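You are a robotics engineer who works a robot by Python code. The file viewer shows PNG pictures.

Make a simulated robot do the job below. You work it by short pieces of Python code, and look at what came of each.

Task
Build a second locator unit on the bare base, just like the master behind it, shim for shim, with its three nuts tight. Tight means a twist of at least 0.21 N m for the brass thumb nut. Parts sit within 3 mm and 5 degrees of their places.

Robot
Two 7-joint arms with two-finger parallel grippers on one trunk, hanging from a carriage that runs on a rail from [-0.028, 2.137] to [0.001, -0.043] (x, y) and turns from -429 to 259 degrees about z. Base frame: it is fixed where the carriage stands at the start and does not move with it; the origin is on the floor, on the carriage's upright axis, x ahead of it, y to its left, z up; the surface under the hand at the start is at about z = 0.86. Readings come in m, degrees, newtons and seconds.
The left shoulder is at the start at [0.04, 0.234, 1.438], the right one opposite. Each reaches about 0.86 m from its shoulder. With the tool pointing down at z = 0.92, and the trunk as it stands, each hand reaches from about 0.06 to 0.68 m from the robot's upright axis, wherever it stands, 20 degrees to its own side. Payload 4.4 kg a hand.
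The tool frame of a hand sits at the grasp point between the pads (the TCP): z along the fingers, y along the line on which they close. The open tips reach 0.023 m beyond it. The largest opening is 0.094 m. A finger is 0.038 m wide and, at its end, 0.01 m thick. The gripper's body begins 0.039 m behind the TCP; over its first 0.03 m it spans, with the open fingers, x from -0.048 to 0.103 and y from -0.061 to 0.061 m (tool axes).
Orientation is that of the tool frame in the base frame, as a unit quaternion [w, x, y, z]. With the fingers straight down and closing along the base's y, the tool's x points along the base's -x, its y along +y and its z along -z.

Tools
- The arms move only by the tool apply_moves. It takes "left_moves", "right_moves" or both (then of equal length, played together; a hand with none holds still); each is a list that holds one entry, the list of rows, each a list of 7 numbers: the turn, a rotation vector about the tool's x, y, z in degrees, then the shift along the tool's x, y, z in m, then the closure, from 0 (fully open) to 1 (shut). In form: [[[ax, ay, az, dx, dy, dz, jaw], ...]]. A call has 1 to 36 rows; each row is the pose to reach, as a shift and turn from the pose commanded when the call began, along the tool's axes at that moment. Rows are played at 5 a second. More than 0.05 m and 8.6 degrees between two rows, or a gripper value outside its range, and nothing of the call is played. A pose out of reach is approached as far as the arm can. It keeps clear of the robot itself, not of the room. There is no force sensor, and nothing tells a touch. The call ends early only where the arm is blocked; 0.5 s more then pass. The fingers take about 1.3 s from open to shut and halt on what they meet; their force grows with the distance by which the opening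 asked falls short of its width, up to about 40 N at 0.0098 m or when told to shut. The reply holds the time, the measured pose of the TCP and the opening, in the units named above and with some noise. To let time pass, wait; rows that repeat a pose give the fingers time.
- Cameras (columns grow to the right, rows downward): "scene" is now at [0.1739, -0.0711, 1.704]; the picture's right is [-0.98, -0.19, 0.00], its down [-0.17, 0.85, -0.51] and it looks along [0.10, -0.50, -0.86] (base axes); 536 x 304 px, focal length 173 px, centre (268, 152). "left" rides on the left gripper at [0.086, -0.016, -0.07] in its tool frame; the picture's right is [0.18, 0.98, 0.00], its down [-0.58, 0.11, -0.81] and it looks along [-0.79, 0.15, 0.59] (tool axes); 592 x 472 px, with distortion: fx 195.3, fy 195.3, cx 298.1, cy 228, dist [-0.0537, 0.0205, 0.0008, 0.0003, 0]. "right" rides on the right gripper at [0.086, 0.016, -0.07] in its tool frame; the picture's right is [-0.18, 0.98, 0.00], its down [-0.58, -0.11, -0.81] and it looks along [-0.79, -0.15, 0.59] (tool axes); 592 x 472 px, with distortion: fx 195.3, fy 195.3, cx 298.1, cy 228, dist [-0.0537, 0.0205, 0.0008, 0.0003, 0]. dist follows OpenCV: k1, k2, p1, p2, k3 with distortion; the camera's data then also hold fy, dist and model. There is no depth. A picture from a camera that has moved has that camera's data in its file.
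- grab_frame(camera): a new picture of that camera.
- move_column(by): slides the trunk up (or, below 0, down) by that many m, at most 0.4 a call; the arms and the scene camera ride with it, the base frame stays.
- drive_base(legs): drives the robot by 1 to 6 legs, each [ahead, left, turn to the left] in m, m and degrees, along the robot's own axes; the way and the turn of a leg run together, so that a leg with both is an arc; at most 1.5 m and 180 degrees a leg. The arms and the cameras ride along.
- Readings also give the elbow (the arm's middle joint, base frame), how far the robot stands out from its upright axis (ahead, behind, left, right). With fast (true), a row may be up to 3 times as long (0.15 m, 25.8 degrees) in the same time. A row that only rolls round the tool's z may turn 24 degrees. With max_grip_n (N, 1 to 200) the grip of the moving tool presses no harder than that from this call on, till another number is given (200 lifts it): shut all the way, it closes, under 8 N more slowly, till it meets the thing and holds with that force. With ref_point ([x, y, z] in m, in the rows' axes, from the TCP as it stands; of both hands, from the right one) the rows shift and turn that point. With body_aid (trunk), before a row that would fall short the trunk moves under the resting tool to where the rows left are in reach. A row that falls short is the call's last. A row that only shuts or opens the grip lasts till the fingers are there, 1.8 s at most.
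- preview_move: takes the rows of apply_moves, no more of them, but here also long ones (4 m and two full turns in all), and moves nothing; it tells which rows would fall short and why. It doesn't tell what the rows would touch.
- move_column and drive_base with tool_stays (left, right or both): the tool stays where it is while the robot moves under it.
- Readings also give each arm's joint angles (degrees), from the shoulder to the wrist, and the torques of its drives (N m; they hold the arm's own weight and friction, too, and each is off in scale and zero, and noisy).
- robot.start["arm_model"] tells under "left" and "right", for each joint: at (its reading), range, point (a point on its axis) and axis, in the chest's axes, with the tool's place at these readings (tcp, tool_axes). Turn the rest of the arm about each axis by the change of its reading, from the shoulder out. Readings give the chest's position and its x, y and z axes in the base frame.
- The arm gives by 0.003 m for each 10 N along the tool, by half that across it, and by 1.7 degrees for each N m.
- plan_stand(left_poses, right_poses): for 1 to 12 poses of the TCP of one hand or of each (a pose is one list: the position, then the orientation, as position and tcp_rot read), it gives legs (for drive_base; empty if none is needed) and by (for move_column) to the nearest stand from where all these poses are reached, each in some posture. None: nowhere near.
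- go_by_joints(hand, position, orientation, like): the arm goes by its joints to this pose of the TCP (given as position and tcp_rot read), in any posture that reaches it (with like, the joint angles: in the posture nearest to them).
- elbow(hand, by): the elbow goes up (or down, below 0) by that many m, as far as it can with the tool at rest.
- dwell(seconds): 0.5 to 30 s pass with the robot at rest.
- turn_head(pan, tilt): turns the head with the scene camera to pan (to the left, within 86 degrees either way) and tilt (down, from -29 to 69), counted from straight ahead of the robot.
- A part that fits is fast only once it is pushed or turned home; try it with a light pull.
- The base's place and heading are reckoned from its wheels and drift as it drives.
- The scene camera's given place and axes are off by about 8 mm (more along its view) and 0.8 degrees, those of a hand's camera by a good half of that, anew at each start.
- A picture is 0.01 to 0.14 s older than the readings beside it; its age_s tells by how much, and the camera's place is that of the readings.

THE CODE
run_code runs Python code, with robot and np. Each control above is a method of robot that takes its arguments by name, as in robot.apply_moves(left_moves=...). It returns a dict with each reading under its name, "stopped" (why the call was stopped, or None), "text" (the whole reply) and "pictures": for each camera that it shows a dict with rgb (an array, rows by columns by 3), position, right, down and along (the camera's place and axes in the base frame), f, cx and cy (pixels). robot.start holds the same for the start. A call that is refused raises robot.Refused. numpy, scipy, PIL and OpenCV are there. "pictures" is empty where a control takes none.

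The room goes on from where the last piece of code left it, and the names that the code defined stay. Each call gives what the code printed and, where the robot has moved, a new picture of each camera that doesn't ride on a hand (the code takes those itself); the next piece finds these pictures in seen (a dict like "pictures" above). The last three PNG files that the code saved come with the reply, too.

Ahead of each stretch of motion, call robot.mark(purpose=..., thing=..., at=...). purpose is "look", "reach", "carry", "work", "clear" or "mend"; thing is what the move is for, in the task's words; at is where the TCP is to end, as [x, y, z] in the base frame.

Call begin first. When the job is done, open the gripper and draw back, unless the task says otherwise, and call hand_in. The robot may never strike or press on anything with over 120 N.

Request:
begin()

```text
The code runs in /workdir/runs/start0.
time: 0.0
left_position: [0.4434, -0.0657, 1.2024]
left_tcp_rot: [0.001, -0.001, 1.0, 0.0]
left_gripper_width: 0.0942
left_joint angles: [78.7, 8.6, -88.9, 97.8, 78.8, -90.9, 89.1]
left_joint torques: [18.07, -1.04, 6.06, 0.34, 0.22, -0.1, -0.06]
left_elbow: [0.4095, 0.2592, 1.3646]
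right_position: [0.409, -0.4738, 1.2567]
right_tcp_rot: [0.0, 0.0, 1.0, 0.0]
right_gripper_width: 0.0939
right_joint angles: [-27.8, 108.2, 12.2, 112.9, 99.0, -68.6, 27.5]
right_joint torques: [9.62, 13.45, 6.8, -1.75, 0.0, 0.05, -0.02]
right_elbow: [0.125, -0.5874, 1.5337]
trunk travel left (down, up): [-0.575, 0.195]
robot x, y, heading: [0.0012, -0.0018, -0.0]
stands out: [0.5, 0.094, 0.313, 0.666]
chest position: [0.001, 0.0012, 1.4371]
chest axes: [[1.0, 0.0, 0.0], [0.0, 1.0, 0.0], [0.0, 0.0, 1.0]]
head pan, tilt: [-78.9, 59.6]
at 0 s; pictures: scene
```

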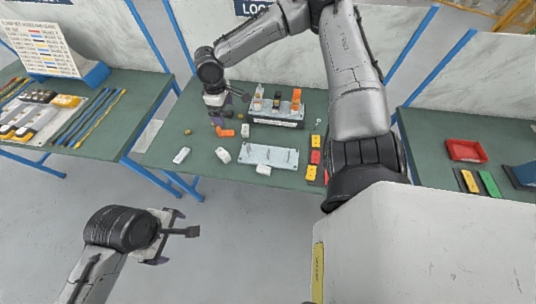

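```python
from PIL import Image
import json
print(robot.start.keys())
print(robot.start['text'])
print(robot.start['arm_model'])
def save(p,name,s=1,crop=None):
    im=Image.fromarray(np.asarray(p['rgb']).astype(np.uint8))
    if crop: im=im.crop(crop)
    if s!=1: im=im.resize((int(im.width*s),int(im.height*s)),Image.BICUBIC)
    im.save(name)
r=robot.grab_frame(camera='scene'); print(r.keys()); sc=r['pictures']['scene']; print({k:v for k,v in sc.items() if k!='rgb'})
save(sc,'scene.png',6,(140,60,360,210))
r=robot.grab_frame(camera='left'); L=r['pictures']['left']; save(L,'left.png',2);print({k:v for k,v in L.items() if k!='rgb'})
r=robot.grab_frame(camera='right'); R=r['pictures']['right']; save(R,'right.png',2);print({k:v for k,v in R.items() if k!='rgb'})
```

```text
dict_keys(['stopped', 'text', 'time', 'left_position', 'left_tcp_rot', 'left_gripper_width', 'left_joint angles', 'left_joint torques', 'left_elbow', 'right_position', 'right_tcp_rot', 'right_gripper_width', 'right_joint angles', 'right_joint torques', 'right_elbow', 'trunk travel left (down, up)', 'robot x, y, heading', 'stands out', 'chest position', 'chest axes', 'head pan, tilt', 'pictures', 'arm_model'])
time: 0.0
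left_position: [0.4434, -0.0657, 1.2024]
left_tcp_rot: [0.001, -0.001, 1.0, 0.0]
left_gripper_width: 0.0942
left_joint angles: [78.7, 8.6, -88.9, 97.8, 78.8, -90.9, 89.1]
left_joint torques: [18.07, -1.04, 6.06, 0.34, 0.22, -0.1, -0.06]
left_elbow: [0.4095, 0.2592, 1.3646]
right_position: [0.409, -0.4738, 1.2567]
right_tcp_rot: [0.0, 0.0, 1.0, 0.0]
right_gripper_width: 0.0939
right_joint angles: [-27.8, 108.2, 12.2, 112.9, 99.0, -68.6, 27.5]
right_joint torques: [9.62, 13.45, 6.8, -1.75, 0.0, 0.05, -0.02]
right_elbow: [0.125, -0.5874, 1.5337]
trunk travel left (down, up): [-0.575, 0.195]
robot x, y, heading: [0.0012, -0.0018, -0.0]
stands out: [0.5, 0.094, 0.313, 0.666]
chest position: [0.001, 0.0012, 1.4371]
chest axes: [[1.0, 0.0, 0.0], [0.0, 1.0, 0.0], [0.0, 0.0, 1.0]]
head pan, tilt: [-78.9, 59.6]
{'left': {'at': [78.7, 8.57, -88.91, 97.78, 78.85, -90.91, 89.1], 'range': [[-66.0, 170.0], [-23.0, 147.0], [-147.0, 147.0], [2.0, 144.0], [-164.0, 164.0], [-115.0, 115.0], [-172.0, 172.0]], 'point': [[0.04, 0.1614, 0.0], [0.04, 0.2344, 0.0], [0.1489, 0.2511, -0.0218], [0.4078, 0.2592, -0.0729], [0.4403, 0.1556, -0.0773], [0.4441, -0.0657, -0.0738], [0.4441, -0.0657, -0.1288]], 'axis': [[0.0, -1.0, 0.0], [0.196, 0.0, 0.9806], [-0.9696, -0.149, 0.1938], [-0.1932, -0.0188, -0.981], [-0.0173, 0.9997, -0.0157], [-0.9999, -0.0173, 0.0001], [0.0001, -0.0002, 1.0]], 'slides': [False, False, False, False, False, False, False], 'tcp': [0.4441, -0.0657, -0.2358], 'tool_axes': [[-1.0, -0.0015, 0.0001], [-0.0015, 1.0, 0.0002], [-0.0001, 0.0002, -1.0]]}, 'right': {'at': [-27.83, 108.19, 12.21, 112.92, 99.01, -68.64, 27.52], 'range': [[-66.0, 170.0], [-23.0, 147.0], [-147.0, 147.0], [2.0, 144.0], [-164.0, 164.0], [-115.0, 115.0], [-172.0, 172.0]], 'point': [[0.04, -0.1614, 0.0], [0.04, -0.2343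, 0.0], [0.0564, -0.3411, 0.031], [0.1246, -0.5881, 0.0947], [0.2264, -0.5697, 0.0613], [0.4092, -0.4744, -0.0193], [0.4092, -0.4744, -0.0743]], 'axis': [[0.0, -1.0, 0.0], [-0.8843, 0.0, 0.4669], [0.1458, -0.95, 0.2761], [0.2465, 0.3052, 0.9199], [0.8257, 0.4308, -0.3642], [0.4625, -0.8866, -0.0001], [0.0, 0.0001, -1.0]], 'slides': [False, False, False, False, False, False, False], 'tcp': [0.4092, -0.4744, -0.1813], 'tool_axes': [[-1.0, -0.0004, 0.0], [-0.0004, 1.0, 0.0001], [0.0, 0.0001, -1.0]]}}
dict_keys(['stopped', 'text', 'taken', 'pictures'])
{'position': array([ 0.1739, -0.0711,  1.704 ]), 'right': array([-0.9813, -0.1927,  0.    ]), 'down': array([-0.1661,  0.846 , -0.5067]), 'along': array([ 0.0976, -0.4972, -0.8621]), 'f': 173.3, 'cx': 268.0, 'cy': 152.0, 'age_s': 0.052}
{'position': array([ 0.3583, -0.0827,  1.2712]), 'right': array([-1.848e-01,  9.828e-01, -3.000e-04]), 'down': array([0.581 , 0.1094, 0.8066]), 'along': array([ 0.7926,  0.1489, -0.5912]), 'f': 195.3, 'cx': 298.1, 'cy': 228.0, 'fy': 195.3, 'dist': array([-0.0537,  0.0205,  0.0008,  0.0003,  0.    ]), 'model': 'radial', 'age_s': 0.029}
{'position': array([ 0.323 , -0.4577,  1.3273]), 'right': array([ 0.1835,  0.983 , -0.0019]), 'down': array([ 0.5825, -0.1071,  0.8058]), 'along': array([ 0.7919, -0.1489, -0.5922]), 'f': 195.3, 'cx': 298.1, 'cy': 228.0, 'fy': 195.3, 'dist': array([-0.0537,  0.0205,  0.0008,  0.0003,  0.    ]), 'model': 'radial', 'age_s': 0.021}
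at 0 s; pictures: scene.png, left.png, right.png
```

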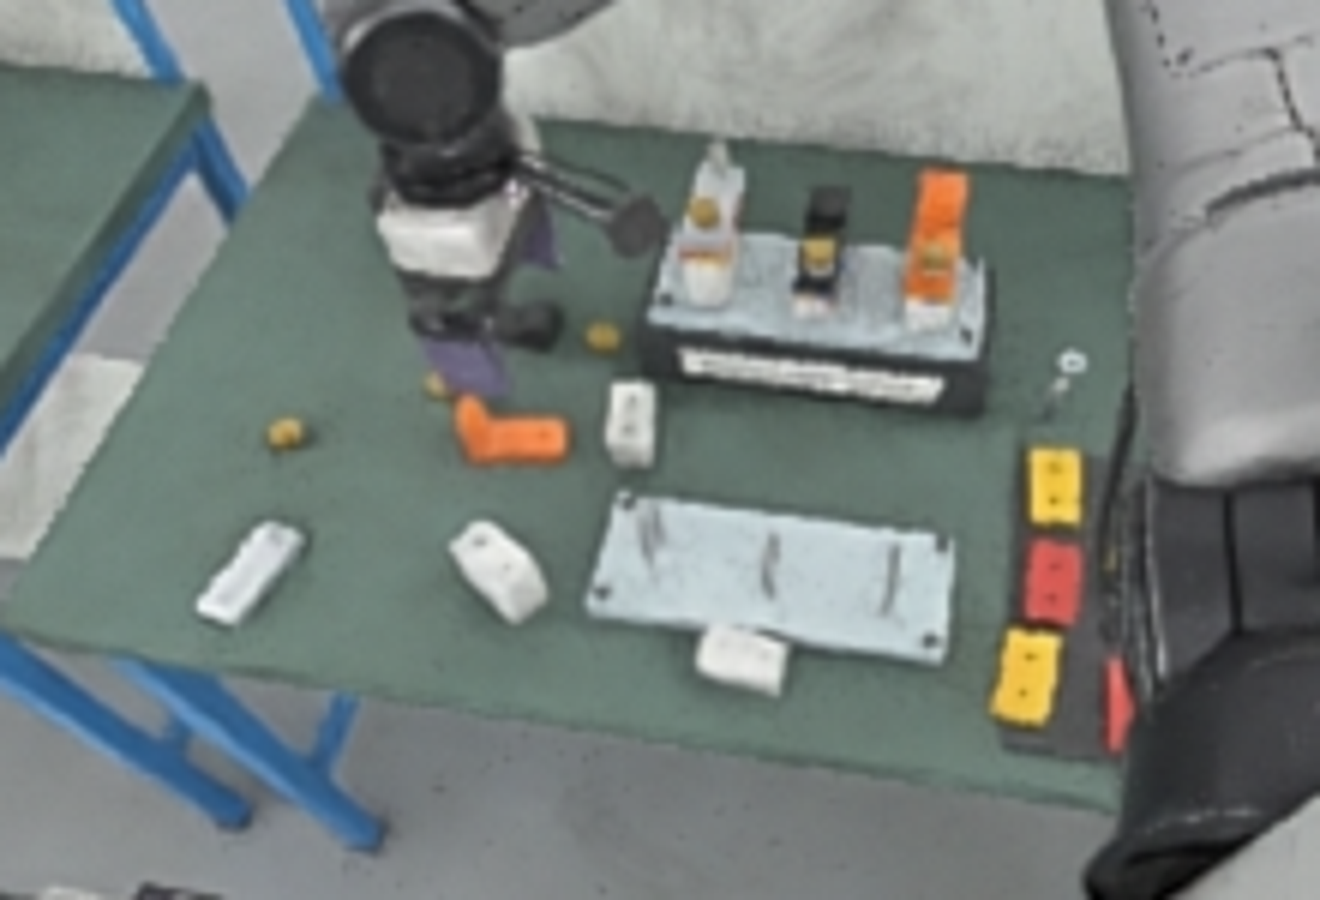

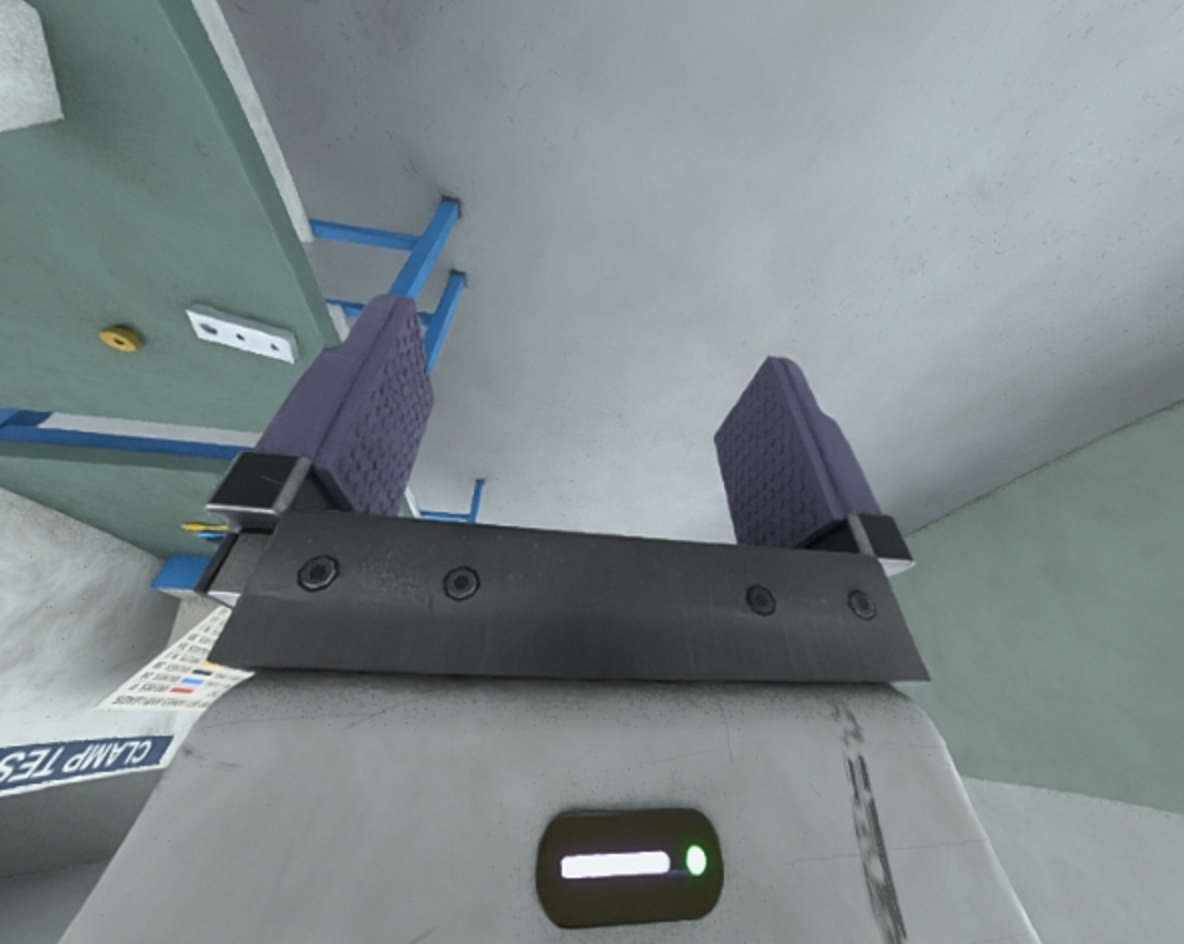

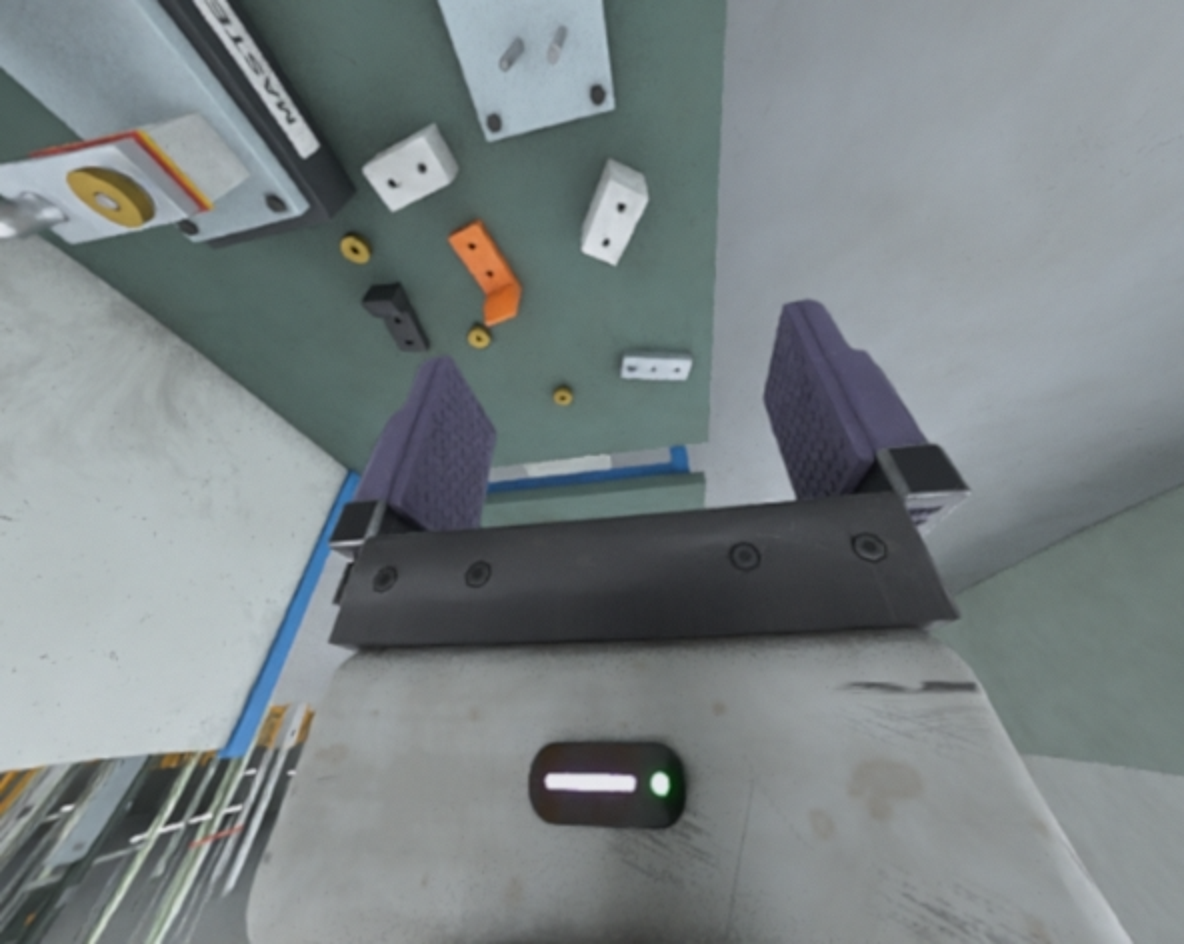

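```python
import cv2
from scipy.spatial.transform import Rotation as Rot
np.set_printoptions(precision=4,suppress=True,linewidth=160)
def ray(p,u,v):
    if 'dist' in p:
        K=np.array([[p['f'],0,p['cx']],[0,p['fy'],p['cy']],[0,0,1]])
        x,y=cv2.undistortPointsIter(np.array([[[u,v]]],float),K,np.array(p['dist']),None,None,(3,100,1e-9))[0,0]
    else:
        x,y=(u-p['cx'])/p['f'],(v-p['cy'])/p['f']
    d=x*np.array(p['right'])+y*np.array(p['down'])+np.array(p['along'])
    return np.array(p['position']),d/np.linalg.norm(d)
def hit(p,u,v,z):
    o,d=ray(p,u,v); return o+d*(z-o[2])/d[2]
def proj(p,X):
    X=np.atleast_2d(X)-np.array(p['position'])
    x=X@p['right'];y=X@p['down'];z=X@p['along'];x=x/z;y=y/z
    if 'dist' in p:
        k1,k2,p1,p2,k3=p['dist'];r2=x*x+y*y;f=1+k1*r2+k2*r2*r2+k3*r2**3
        x,y=x*f+2*p1*x*y+p2*(r2+2*x*x),y*f+p1*(r2+2*y*y)+2*p2*x*y
    return np.stack([p['cx']+p['f']*x,p['cy']+p.get('fy',p['f'])*y],1)
def tri(obs):
    A=np.zeros((3,3));b=np.zeros(3)
    for p,u,v in obs:
        o,d=ray(p,u,v);M=np.eye(3)-np.outer(d,d);A+=M;b+=M@o
    X=np.linalg.solve(A,b)
    return X,[ (proj(p,X)[0]-[u,v]).round(1) for p,u,v in obs]
def S(u,v): return (140+u/6-.5,60+v/6-.5)
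for n,(u,v) in dict(baseTL=(617,492),baseTR=(952,535),baseBR=(943,660),baseBL=(587,608),nut1=(287,433),nut2=(602,335),nut3=(435,385),orange=(520,440),blk1=(630,420),blk2=(497,570),blk3=(742,660),plate=(250,572),y1=(1055,485),r1=(1052,580),y2=(1027,675),mBL=(645,375),mBR=(985,415),tabBL=(0,615),tabBR=(1100,810),tabTR=(1120,175),tabTL=(320,100)).items():
    print(n,hit(sc,*S(u,v),0.86))
def avg(cam,n=6):
    ps=[robot.grab_frame(camera=cam)['pictures'][cam] for i in range(n)]
    p=dict(ps[-1]);p['rgb']=np.mean([q['rgb'].astype(float) for q in ps],0).round().astype(np.uint8)
    for k in ['position','right','down','along']: p[k]=np.mean([q[k] for q in ps],0)
    return p
sc0=avg('scene');R0=avg('right');L0=avg('left')
save(sc0,'scene.png',3)
save(R0,'right.png',4,(0,0,380,240))
save(sc0,'scene2.png',10,(230,70,350,200))
```

```text
baseTL [ 0.4307 -0.5989  0.86  ]
baseTR [ 0.1046 -0.6128  0.86  ]
baseBR [ 0.0986 -0.4811  0.86  ]
baseBL [ 0.4237 -0.4703  0.86  ]
nut1 [ 0.7773 -0.604   0.86  ]
nut2 [ 0.5006 -0.7921  0.86  ]
nut3 [ 0.6525 -0.692   0.86  ]
orange [ 0.5434 -0.641   0.86  ]
blk1 [ 0.4412 -0.6868  0.86  ]
blk2 [ 0.5173 -0.4926  0.86  ]
blk3 [ 0.2739 -0.4467  0.86  ]
plate [ 0.7427 -0.4462  0.86  ]
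y1 [ 0.0116 -0.6896  0.86  ]
r1 [ 0.0083 -0.5817  0.86  ]
y2 [ 0.0243 -0.4809  0.86  ]
mBL [ 0.4412 -0.7472  0.86  ]
mBR [ 0.0867 -0.763   0.86  ]
tabBL [ 0.9462 -0.3604  0.86  ]
tabBR [-0.0431 -0.3712  0.86  ]
tabTR [-0.0394 -1.1571  0.86  ]
tabTL [ 0.9593 -1.1041  0.86  ]
at 0 s; pictures: scene.png, right.png, scene2.png
```

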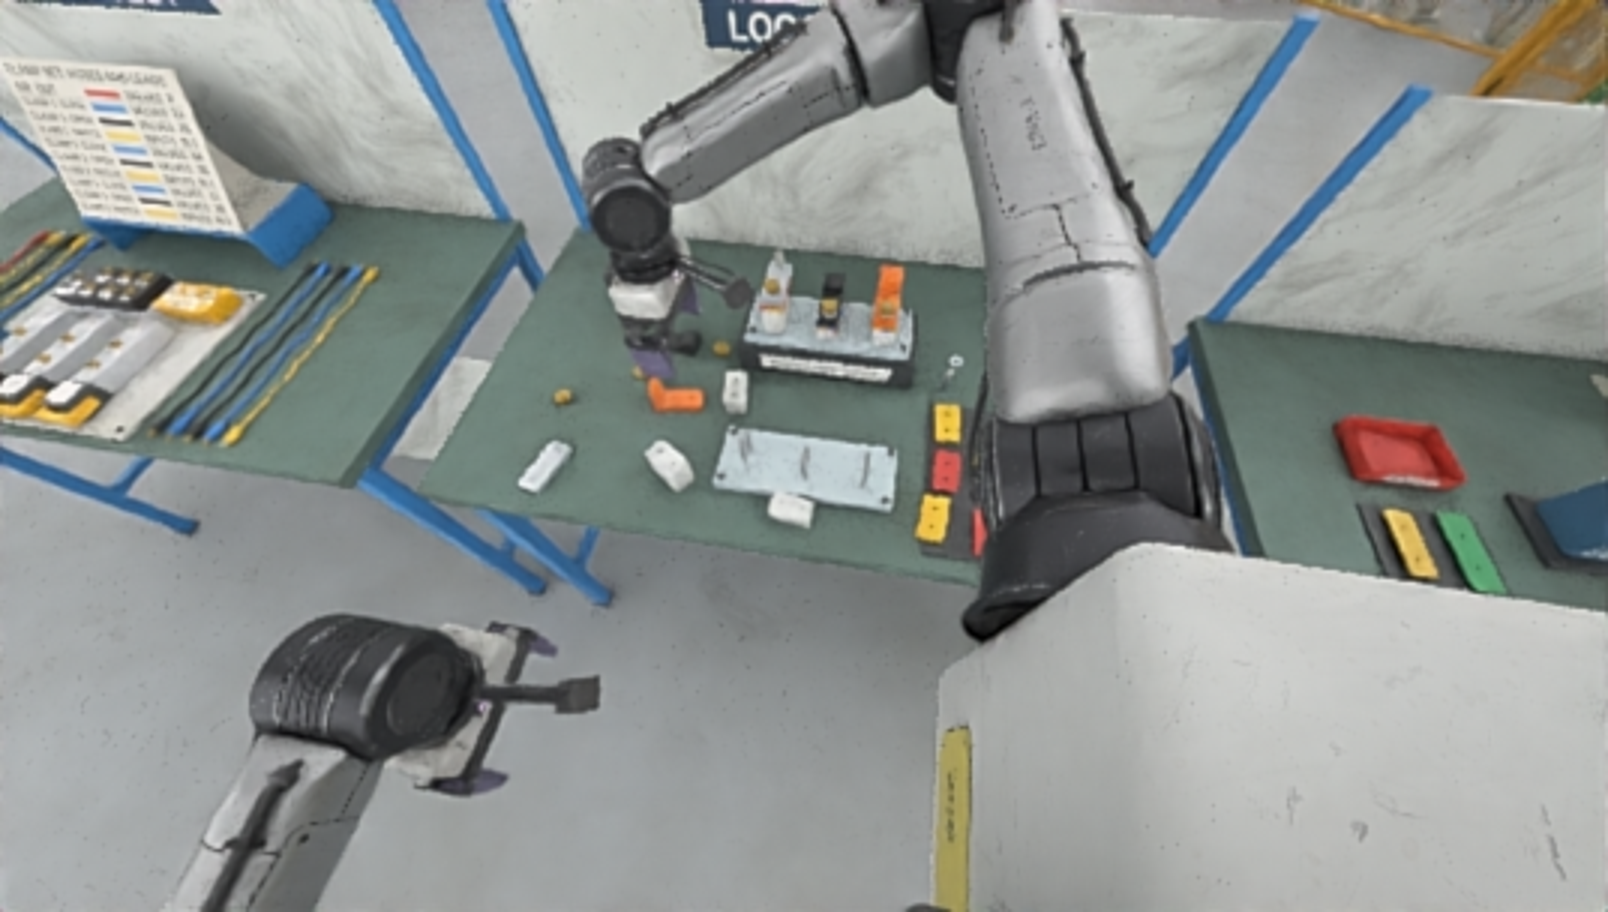

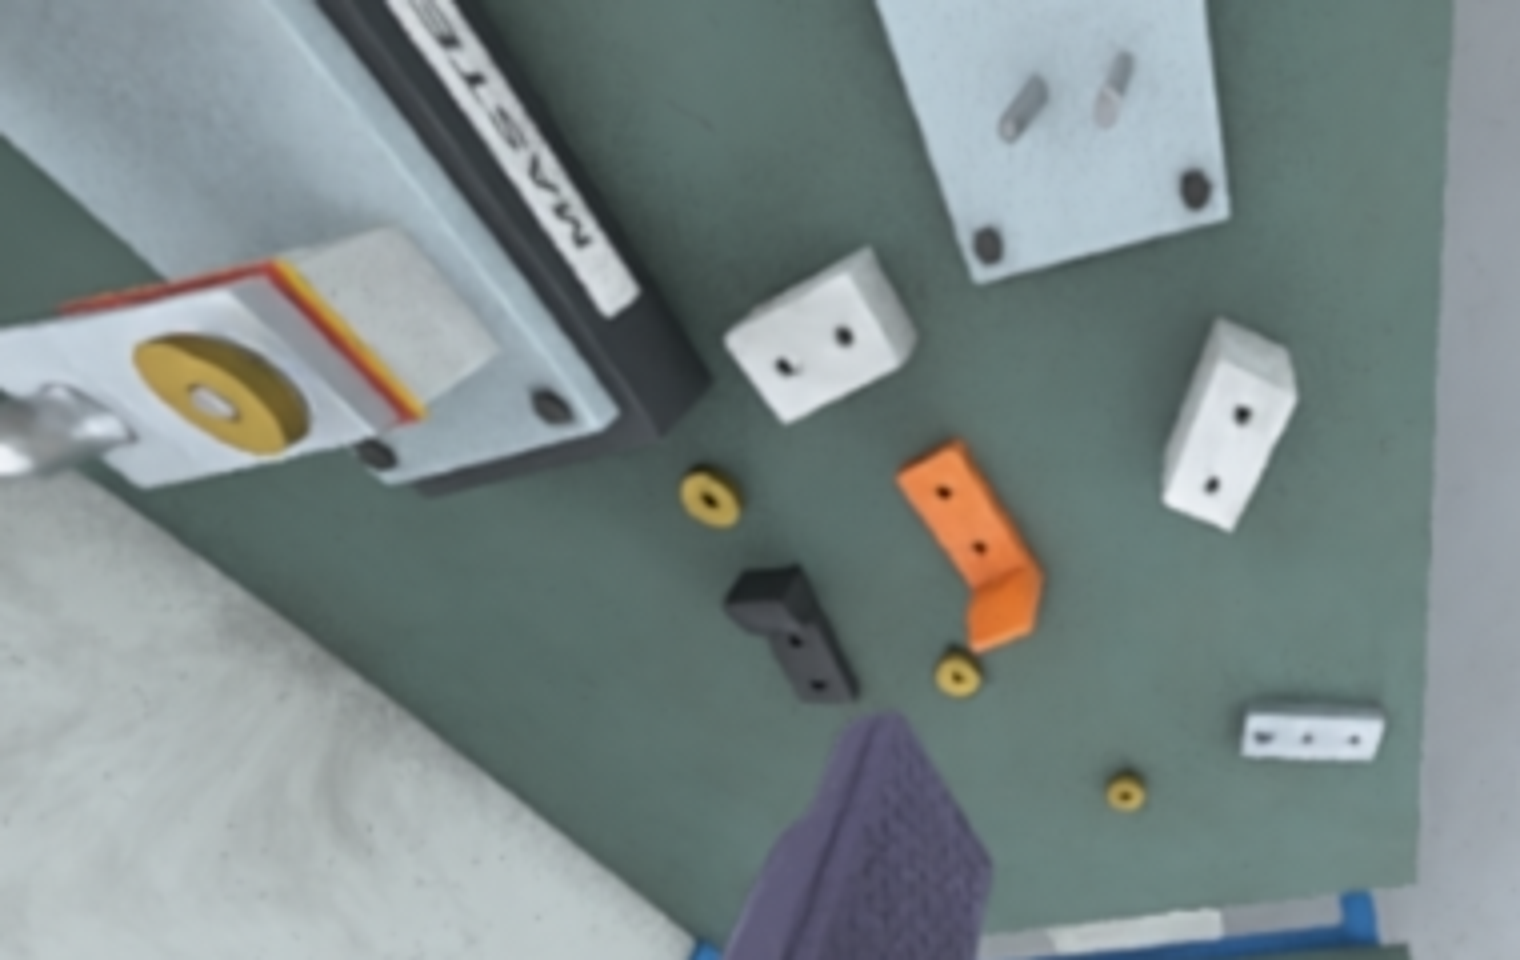

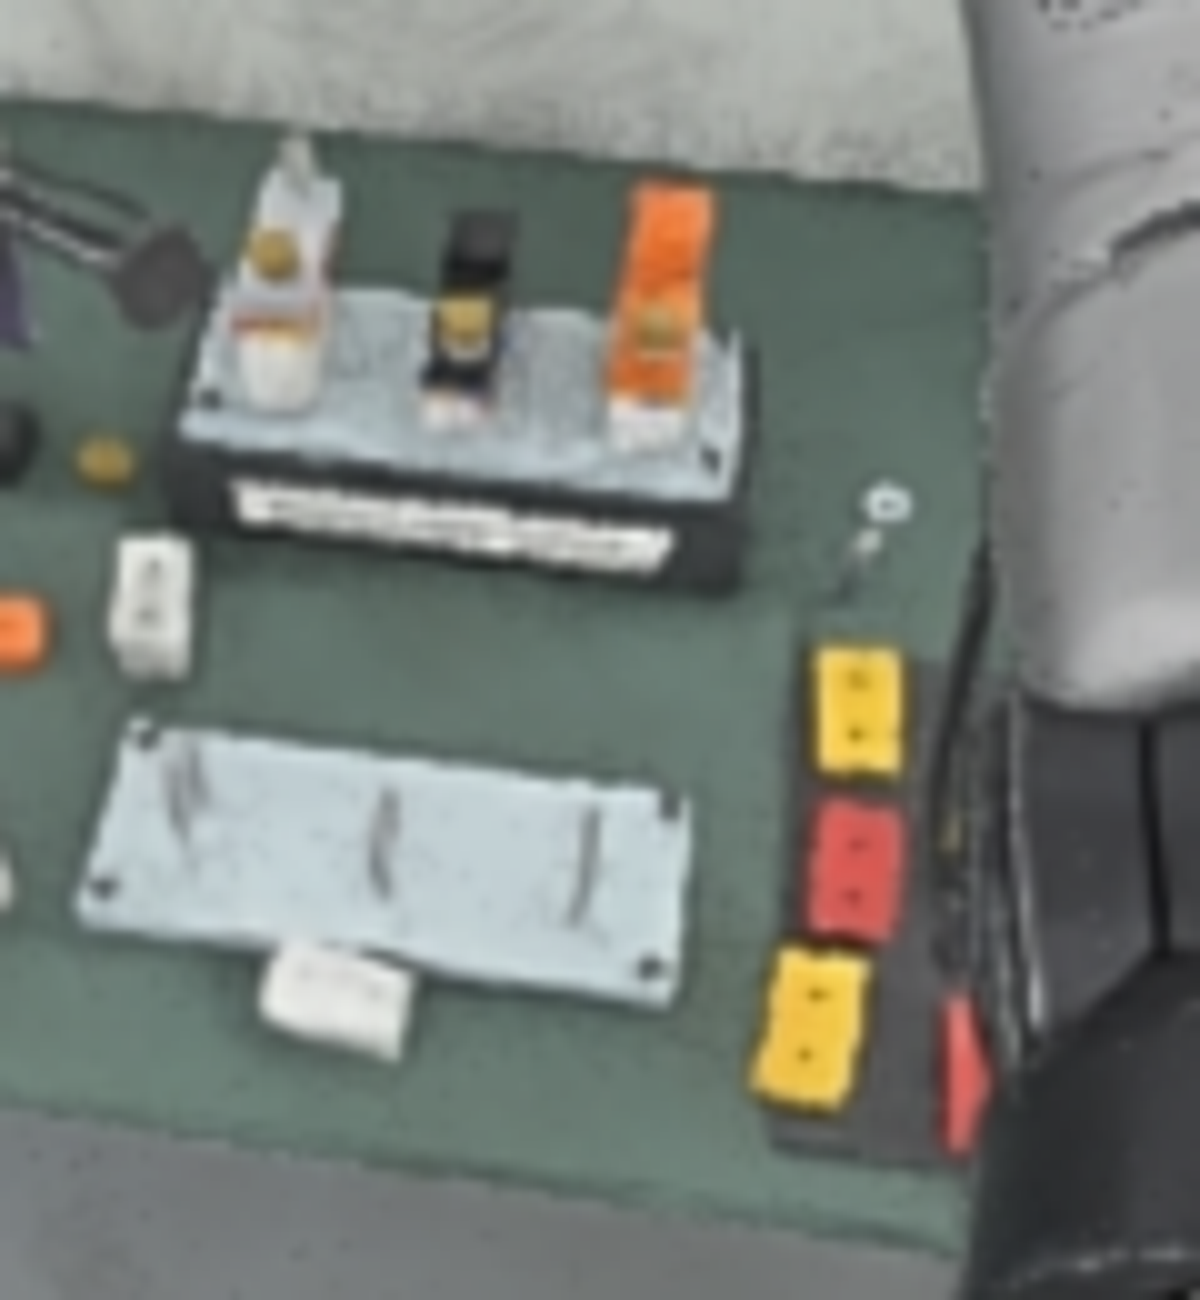

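```python
def S2(u,v): return (230+u/10-.5,70+v/10-.5)
def R4(u,v): return (u/4-.5,v/4-.5)
pts=dict(boltTL=(S2(145,737),R4(988,245)),boltBL=(S2(103,887),R4(1194,188)),nut2=(S2(105,460),R4(710,498)),nut1=(S(287,433),R4(1126,795)),mbolt=(S2(210,397),R4(551,405)),mnut=(S2(272,250),R4(215,400)),
 blk1=(S2(152,565),R4(786,366)),mtip=(S2(295,140),R4(10,450)))
for n,(a,b) in pts.items(): print(n,tri([(sc0,*a),(R0,*b)]))
for n,(u,v) in dict(black=(800,650),orange=(960,520),plate=(1310,738),nut3=(958,677),nut1=(1126,795),nut2=(710,498),blk1=(815,350),blk2=(1228,450),s1=(1035,88),s2=(1123,62)).items(): print(n,hit(R0,*R4(u,v),0.87))
```

```text
boltTL (array([ 0.3993, -0.5597,  0.91  ]), [array([ 0.8, -0. ]), array([1.6, 2.8])])
boltBL (array([ 0.4001, -0.4713,  0.8966]), [array([0.8, 0. ]), array([1.1, 3.1])])
nut2 (array([ 0.4676, -0.7363,  0.925 ]), [array([1.1, 0.1]), array([2.4, 3. ])])
nut1 (array([ 0.7753, -0.6023,  0.8594]), [array([0.2, 0.3]), array([-0.2,  0.6])])
mbolt (array([ 0.3798, -0.6697,  1.063 ]), [array([ 0.2, -0.2]), array([1.5, 0.5])])
mnut (array([ 0.3546, -0.7108,  1.1184]), [array([0.2, 0.9]), array([-3.3,  3.1])])
blk1 (array([ 0.4171, -0.6552,  0.9385]), [array([ 0.9, -0.1]), array([2.4, 2.7])])
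mtip (array([ 0.3668, -0.8274,  1.0854]), [array([0.9, 1.6]), array([-0.8,  7.8])])
black [ 0.5844 -0.7828  0.87  ]
orange [ 0.5216 -0.637   0.87  ]
plate [ 0.7287 -0.4451  0.87  ]
nut3 [ 0.6268 -0.6849  0.87  ]
nut1 [ 0.7623 -0.5976  0.87  ]
nut2 [ 0.48   -0.7755  0.87  ]
blk1 [ 0.4247 -0.6733  0.87  ]
blk2 [ 0.5125 -0.4751  0.87  ]
s1 [ 0.3579 -0.5319  0.87  ]
s2 [ 0.3576 -0.4945  0.87  ]
at 0 s; pictures: none, as the robot has not moved
```

```python
def quat(Rm):
    q=Rot.from_matrix(Rm).as_quat(); return [float(q[3]),float(q[0]),float(q[1]),float(q[2])]
def mat(q): return Rot.from_quat([q[1],q[2],q[3],q[0]]).as_matrix()
D0=np.diag([-1.,1,-1])
def down(yaw): return Rot.from_euler('z',yaw,degrees=True).as_matrix()@D0
def P(p,Rm): return [float(x) for x in p]+quat(Rm)
items=dict(nut1=(0.765,-0.60,0.885),plate=(0.735,-0.445,0.885),black=(0.584,-0.783,0.885),nut3=(0.63,-0.685,0.885),nut2=(0.48,-0.775,0.885),orange=(0.52,-0.637,0.885),base1=(0.36,-0.52,0.95),base3=(0.15,-0.53,0.95),shim=(0.01,-0.69,0.885))
for n,p in items.items():
    for h in ['left','right']:
        try:
            r=robot.plan_stand(**{h+'_poses':[P(p,down(-45))]}); print(n,h,r['text'])
        except Exception as e: print(n,h,e)
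for h in ['left','right']:
    r=robot.plan_stand(**{h+'_poses':[P(p,down(-45)) for p in items.values()]}); print(h,r)
```

```text
nut1 left legs: None
by: None
nut1 right legs: None
by: None
plate left legs: [[0.0005, -0.0398, 0.0], [0.0, 0.0, -90.0]]
by: -0.4
plate right legs: [[0.0005, -0.0398, 0.0], [0.0, 0.0, 30.0]]
by: -0.4
black left legs: None
by: None
black right legs: None
by: None
nut3 left legs: None
by: None
nut3 right legs: [[0.0005, -0.0398, 0.0], [0.0, 0.0, 30.0]]
by: -0.4
nut2 left legs: None
by: None
nut2 right legs: [[0.0005, -0.0398, 0.0], [0.0, 0.0, 15.0]]
by: -0.4
orange left legs: [[0.0005, -0.0398, 0.0], [0.0, 0.0, -90.0]]
by: -0.4
orange right legs: [[0.0005, -0.0398, 0.0], [0.0, 0.0, 15.0]]
by: -0.4
base1 left legs: [[0.0005, -0.0398, 0.0], [0.0, 0.0, -90.0]]
by: 0.0
base1 right legs: []
by: 0.0
base3 left legs: [[0.0005, -0.0398, 0.0], [0.0, 0.0, -90.0]]
by: 0.0
base3 right legs: []
by: 0.0
shim left legs: [[0.0005, -0.0398, 0.0], [0.0, 0.0, -90.0]]
by: -0.4
shim right legs: []
by: -0.1
left {'stopped': None, 'text': 'legs: None\nby: None', 'legs': None, 'by': None, 'pictures': {}}
right {'stopped': None, 'text': 'legs: None\nby: None', 'legs': None, 'by': None, 'pictures': {}}
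at 0 s; pictures: scene
```

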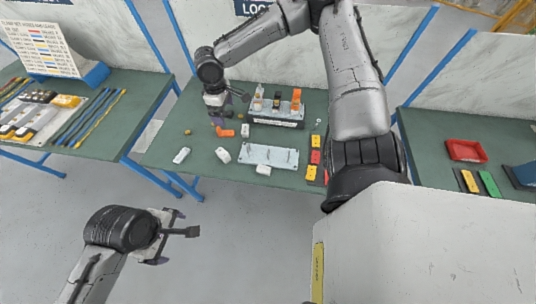

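```python
save(L0,'left.png',6,(0,0,200,230))
def H(u,v): return (u/2-.5,v/2-.5)
print(tri([(sc0,*S(287,433)),(R0,*R4(1126,795)),(L0,*H(120,338))]))
print(tri([(R0,*R4(1126,795)),(L0,*H(120,338))]))
print(tri([(R0,*R4(1354,740)),(L0,*H(275,347))]))
print(tri([(R0,*R4(1307,739)),(L0,*H(240,337))]))
```

```text
(array([ 0.747 , -0.5904,  0.8886]), [array([ 1.9, -0.3]), array([0.7, 0.5]), array([4. , 2.9])])
(array([ 0.7389, -0.5907,  0.8915]), [array([-0.1, -0.6]), array([0.1, 0.8])])
(array([ 0.7179, -0.4143,  0.8908]), [array([0., 0.]), array([-0., -0.])])
(array([ 0.7085, -0.4479,  0.8924]), [array([-0. , -0.2]), array([0. , 0.3])])
at 0 s; pictures: left.png
```

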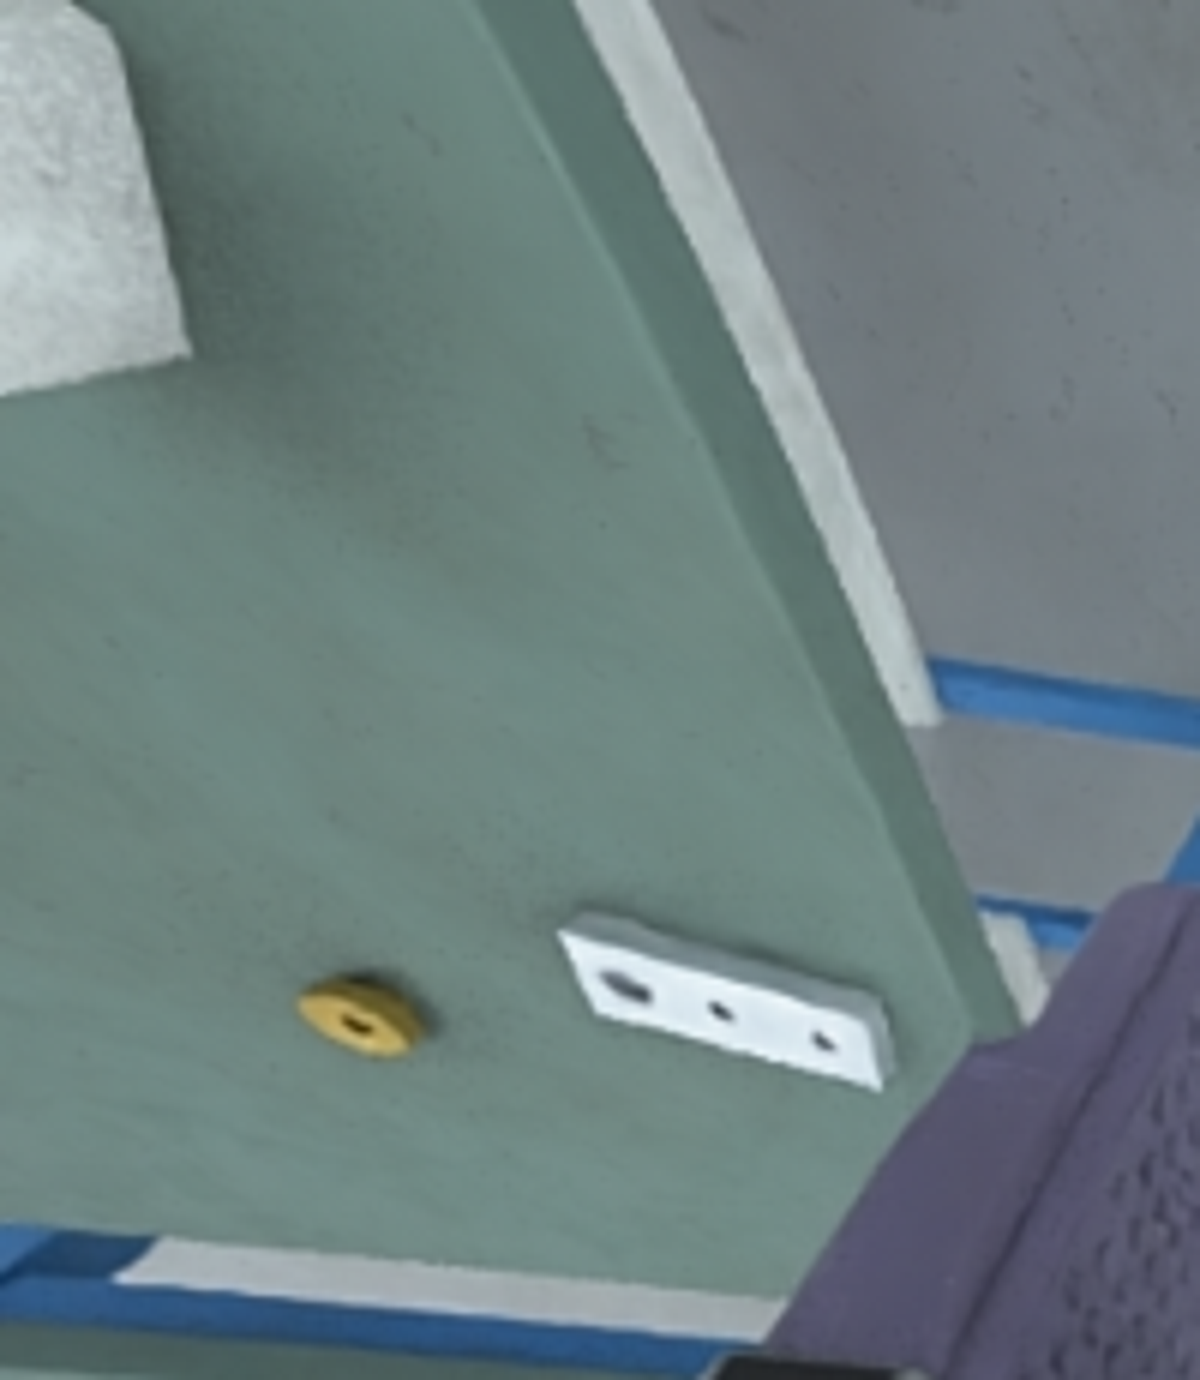

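```python
robot.mark(purpose='reach',thing='the bare base and its parts',at=[0.25,-0.42,1.2])
r=robot.drive_base(legs=[[0.0005,-0.0398,0.0],[0,0,-50]])
print(r['text'])
L1=avg('left');R1=avg('right')
save(L1,'left.png',3,(0,0,592,300));save(R1,'right.png',3,(0,0,592,300))
```

```text
time: 3.0
left_position: [0.2361, -0.4218, 1.202]
left_tcp_rot: [0.0, 0.421, 0.907, 0.001]
left_gripper_width: 0.0942
left_joint angles: [78.7, 8.5, -88.9, 97.7, 78.9, -91.0, 89.1]
left_joint torques: [18.36, -0.6, 6.15, 0.57, 0.14, -0.03, -0.05]
left_elbow: [0.4616, -0.1854, 1.3669]
right_position: [-0.1, -0.6581, 1.2574]
right_tcp_rot: [0.002, 0.422, 0.907, 0.001]
right_gripper_width: 0.0939
right_joint angles: [-27.8, 108.1, 12.2, 112.9, 99.0, -68.6, 27.5]
right_joint torques: [9.4, 13.96, 6.74, -1.58, 0.04, -0.02, -0.01]
right_elbow: [-0.3684, -0.513, 1.5304]
trunk travel left (down, up): [-0.575, 0.195]
robot x, y, heading: [-0.0025, -0.0366, -49.7]
stands out: [0.5, 0.094, 0.313, 0.667]
chest position: [0.0011, -0.0408, 1.4377]
chest axes: [[0.6436, -0.7654, -0.0001], [0.7654, 0.6436, -0.0003], [0.0003, 0.0001, 1.0]]
head pan, tilt: [-78.9, 59.6]
at 3 s; pictures: scene, left.png, right.png
```

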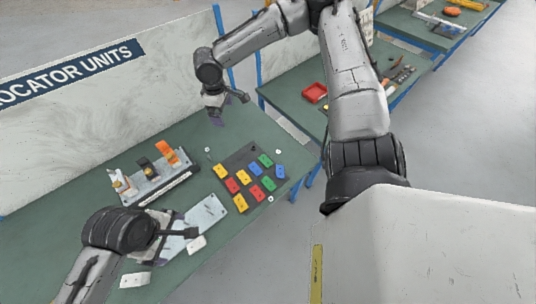

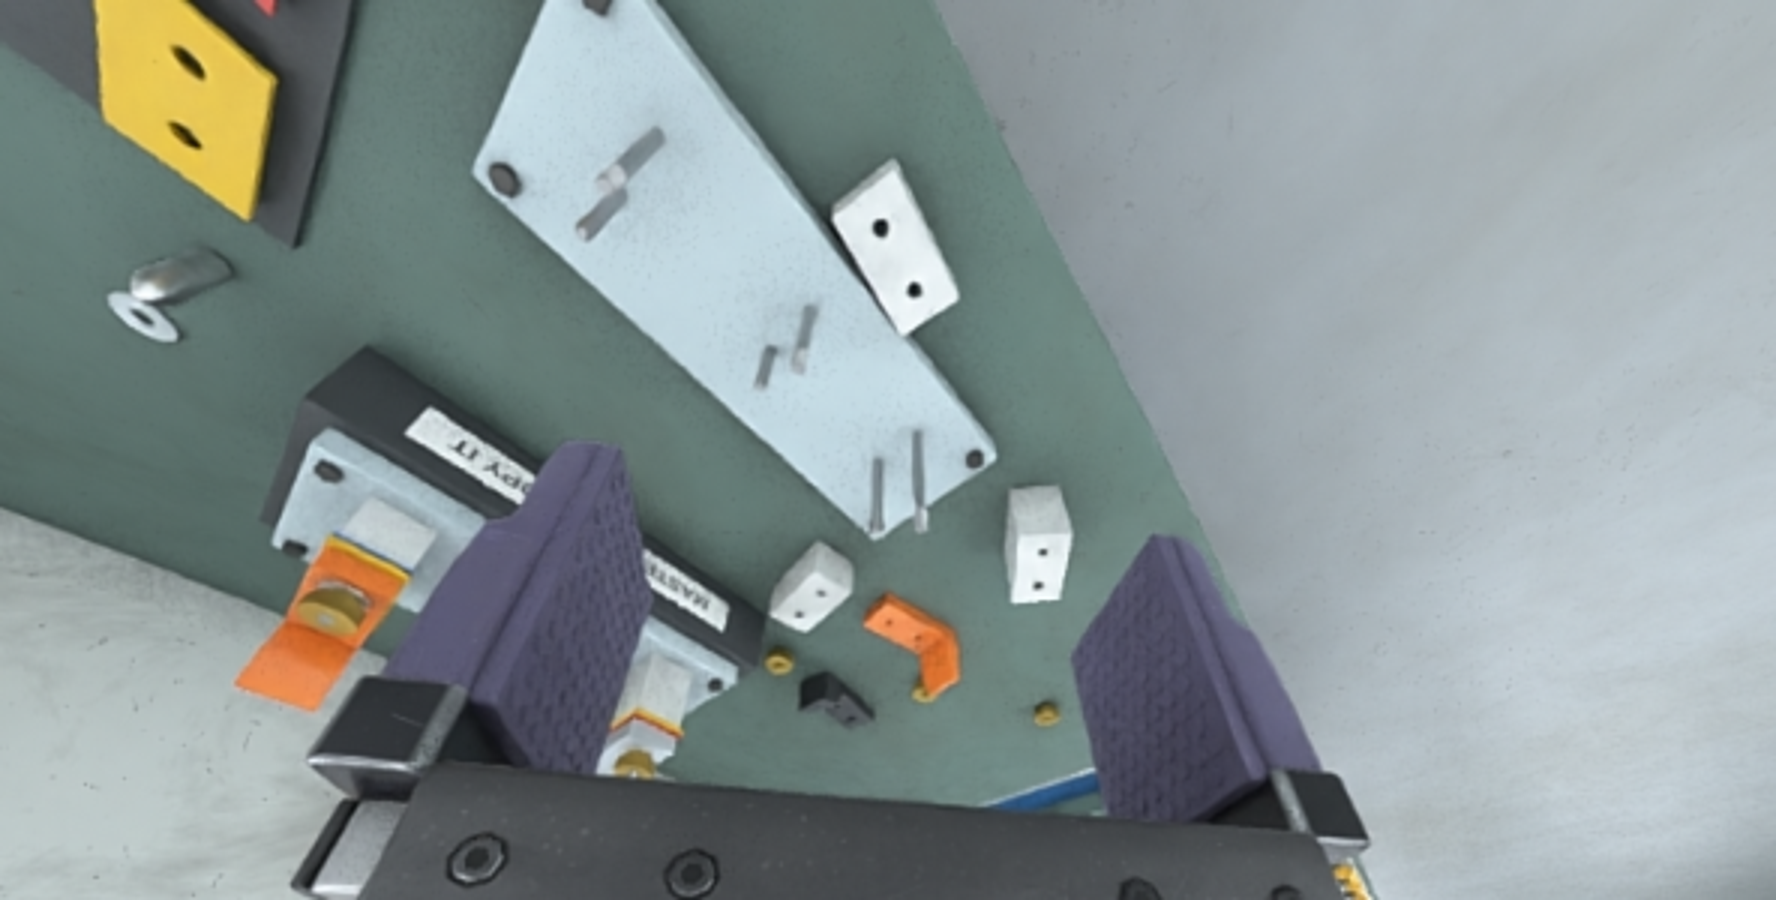

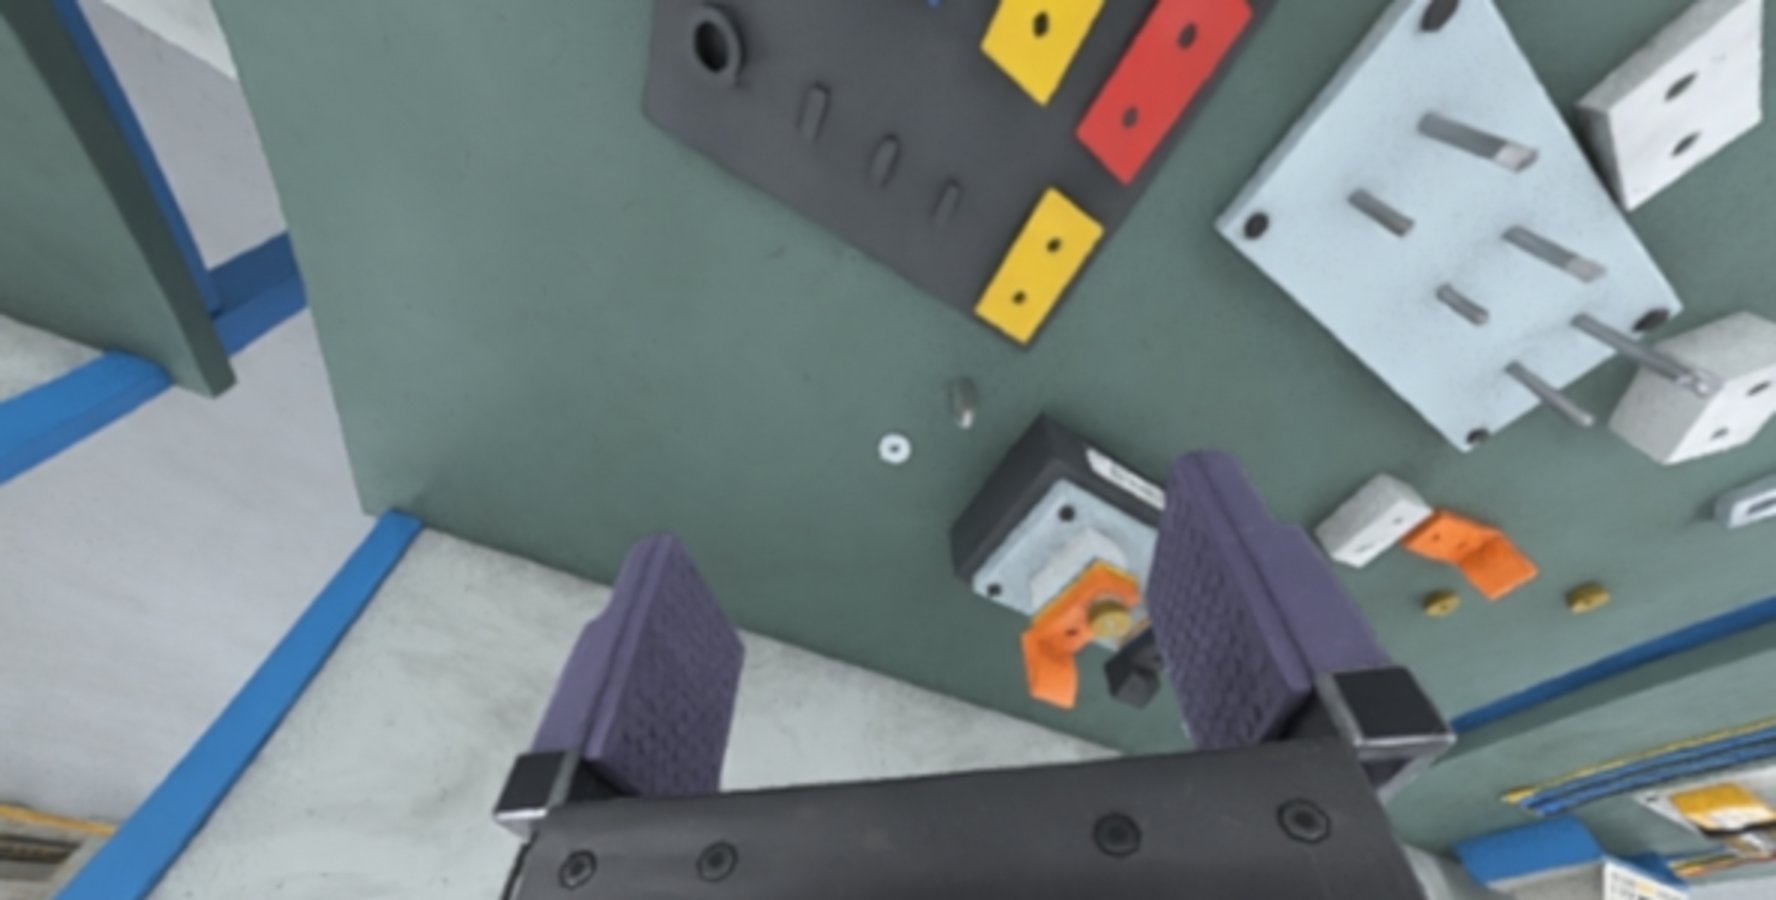

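```python
sc1=avg('scene')
save(sc1,'scene.png',9,(95,125,295,265))
def up(p,name,crop,s,rot=0):
    im=Image.fromarray(p['rgb']).crop(crop); im=im.resize((int(im.width*s),int(im.height*s)),Image.LANCZOS)
    if rot: im=im.rotate(rot)
    im.save(name)
up(L1,'a.png',(70,130,270,270),8,180)
up(R1,'b.png',(280,110,410,250),8,180)
def T3(u,v): return (u/3-.5,v/3-.5)
pts=dict(boltTR=((505,179),(1255,226)),boltBR=((597,2),(1438,12)),boltBL=((975,459),(1650,320)),y1a=((188,62),(1053,245)),y1b=((185,135),(1019,298)),washer=((143,317),(894,449)),mb1=((328,470),(1066,513)),mb2=((295,547),(993,590)),mnut3=((325,620),(1110,622)),nut1=((1046,715),(1587,600)),blk3a=((881,228),(1682,87)),blk3b=((914,290),(1686,144)),st3=((606,184),(1528,160)),dw3=((583,234),(1407,227)),st2=((798,367),(1597,273)),dw2=((761,385),(1481,318)),st1=((922,528),(1712,388)),dw1=((877,530),(1587,420)))
for n,(a,b) in pts.items(): print(n,tri([(L1,*T3(*a)),(R1,*T3(*b))]))
print(tri([(L1,*T3(1046,715)),(R0,*R4(1126,795)),(L0,*H(120,338))]))
print(tri([(L1,*T3(779,664)),(R0,*R4(710,498))]))
print(tri([(L1,*T3(975,459)),(R0,*R4(1194,188))]))
```

```text
boltTR (array([ 0.1041, -0.5701,  0.8957]), [array([0.1, 0.8]), array([ 0.1, -0.6])])
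boltBR (array([ 0.1046, -0.4784,  0.8955]), [array([-0.1, -0.5]), array([-0.2,  0.5])])
boltBL (array([ 0.3884, -0.4737,  0.8953]), [array([ 0., -0.]), array([-0.,  0.])])
y1a (array([ 0.0043, -0.64  ,  0.8933]), [array([0.5, 1.1]), array([ 0. , -0.6])])
y1b (array([ 0.0048, -0.6745,  0.8932]), [array([0.4, 1. ]), array([-0. , -0.6])])
washer (array([-0.0086, -0.8203,  0.8794]), [array([0.1, 0.5]), array([-0. , -0.3])])
mb1 (array([ 0.1045, -0.7576,  0.9639]), [array([-0. ,  0.2]), array([-0. , -0.2])])
mb2 (array([ 0.1055, -0.8499,  0.9635]), [array([-0. ,  0.2]), array([-0. , -0.2])])
mnut3 (array([ 0.1452, -0.7763,  1.044 ]), [array([-0. , -0.9]), array([0.1, 0.7])])
nut1 (array([ 0.7299, -0.5951,  0.8886]), [array([ 0. , -0.1]), array([0., 0.])])
blk3a (array([ 0.2402, -0.4361,  0.8996]), [array([-0.1,  0.5]), array([ 0.5, -0.8])])
blk3b (array([ 0.2744, -0.4406,  0.8993]), [array([-0.1,  0.3]), array([ 0.3, -0.4])])
st3 (array([ 0.1444, -0.4972,  0.9767]), [array([0. , 1.1]), array([ 0.5, -1.1])])
dw3 (array([ 0.1443, -0.5324,  0.9511]), [array([-0. , -0.1]), array([-0.,  0.])])
st2 (array([ 0.2462, -0.4958,  0.9639]), [array([-0. ,  0.3]), array([ 0.1, -0.3])])
dw2 (array([ 0.2466, -0.531 ,  0.9362]), [array([-0. ,  0.1]), array([ 0. , -0.1])])
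st1 (array([ 0.3489, -0.4948,  0.9935]), [array([ 0. , -0.3]), array([-0.1,  0.3])])
dw1 (array([ 0.3483, -0.5297,  0.9684]), [array([ 0. , -0.2]), array([-0. ,  0.2])])
(array([ 0.7423, -0.596 ,  0.8852]), [array([1.2, 0.7]), array([-1.3, -1.1]), array([0.6, 0. ])])
(array([ 0.4762, -0.7765,  0.8748]), [array([ 1.4, -0.3]), array([-2.3, -0.6])])
(array([ 0.3966, -0.475 ,  0.8837]), [array([ 1.1, -0.1]), array([-1.4, -0.7])])
at 3 s; pictures: scene.png, a.png, b.png
```

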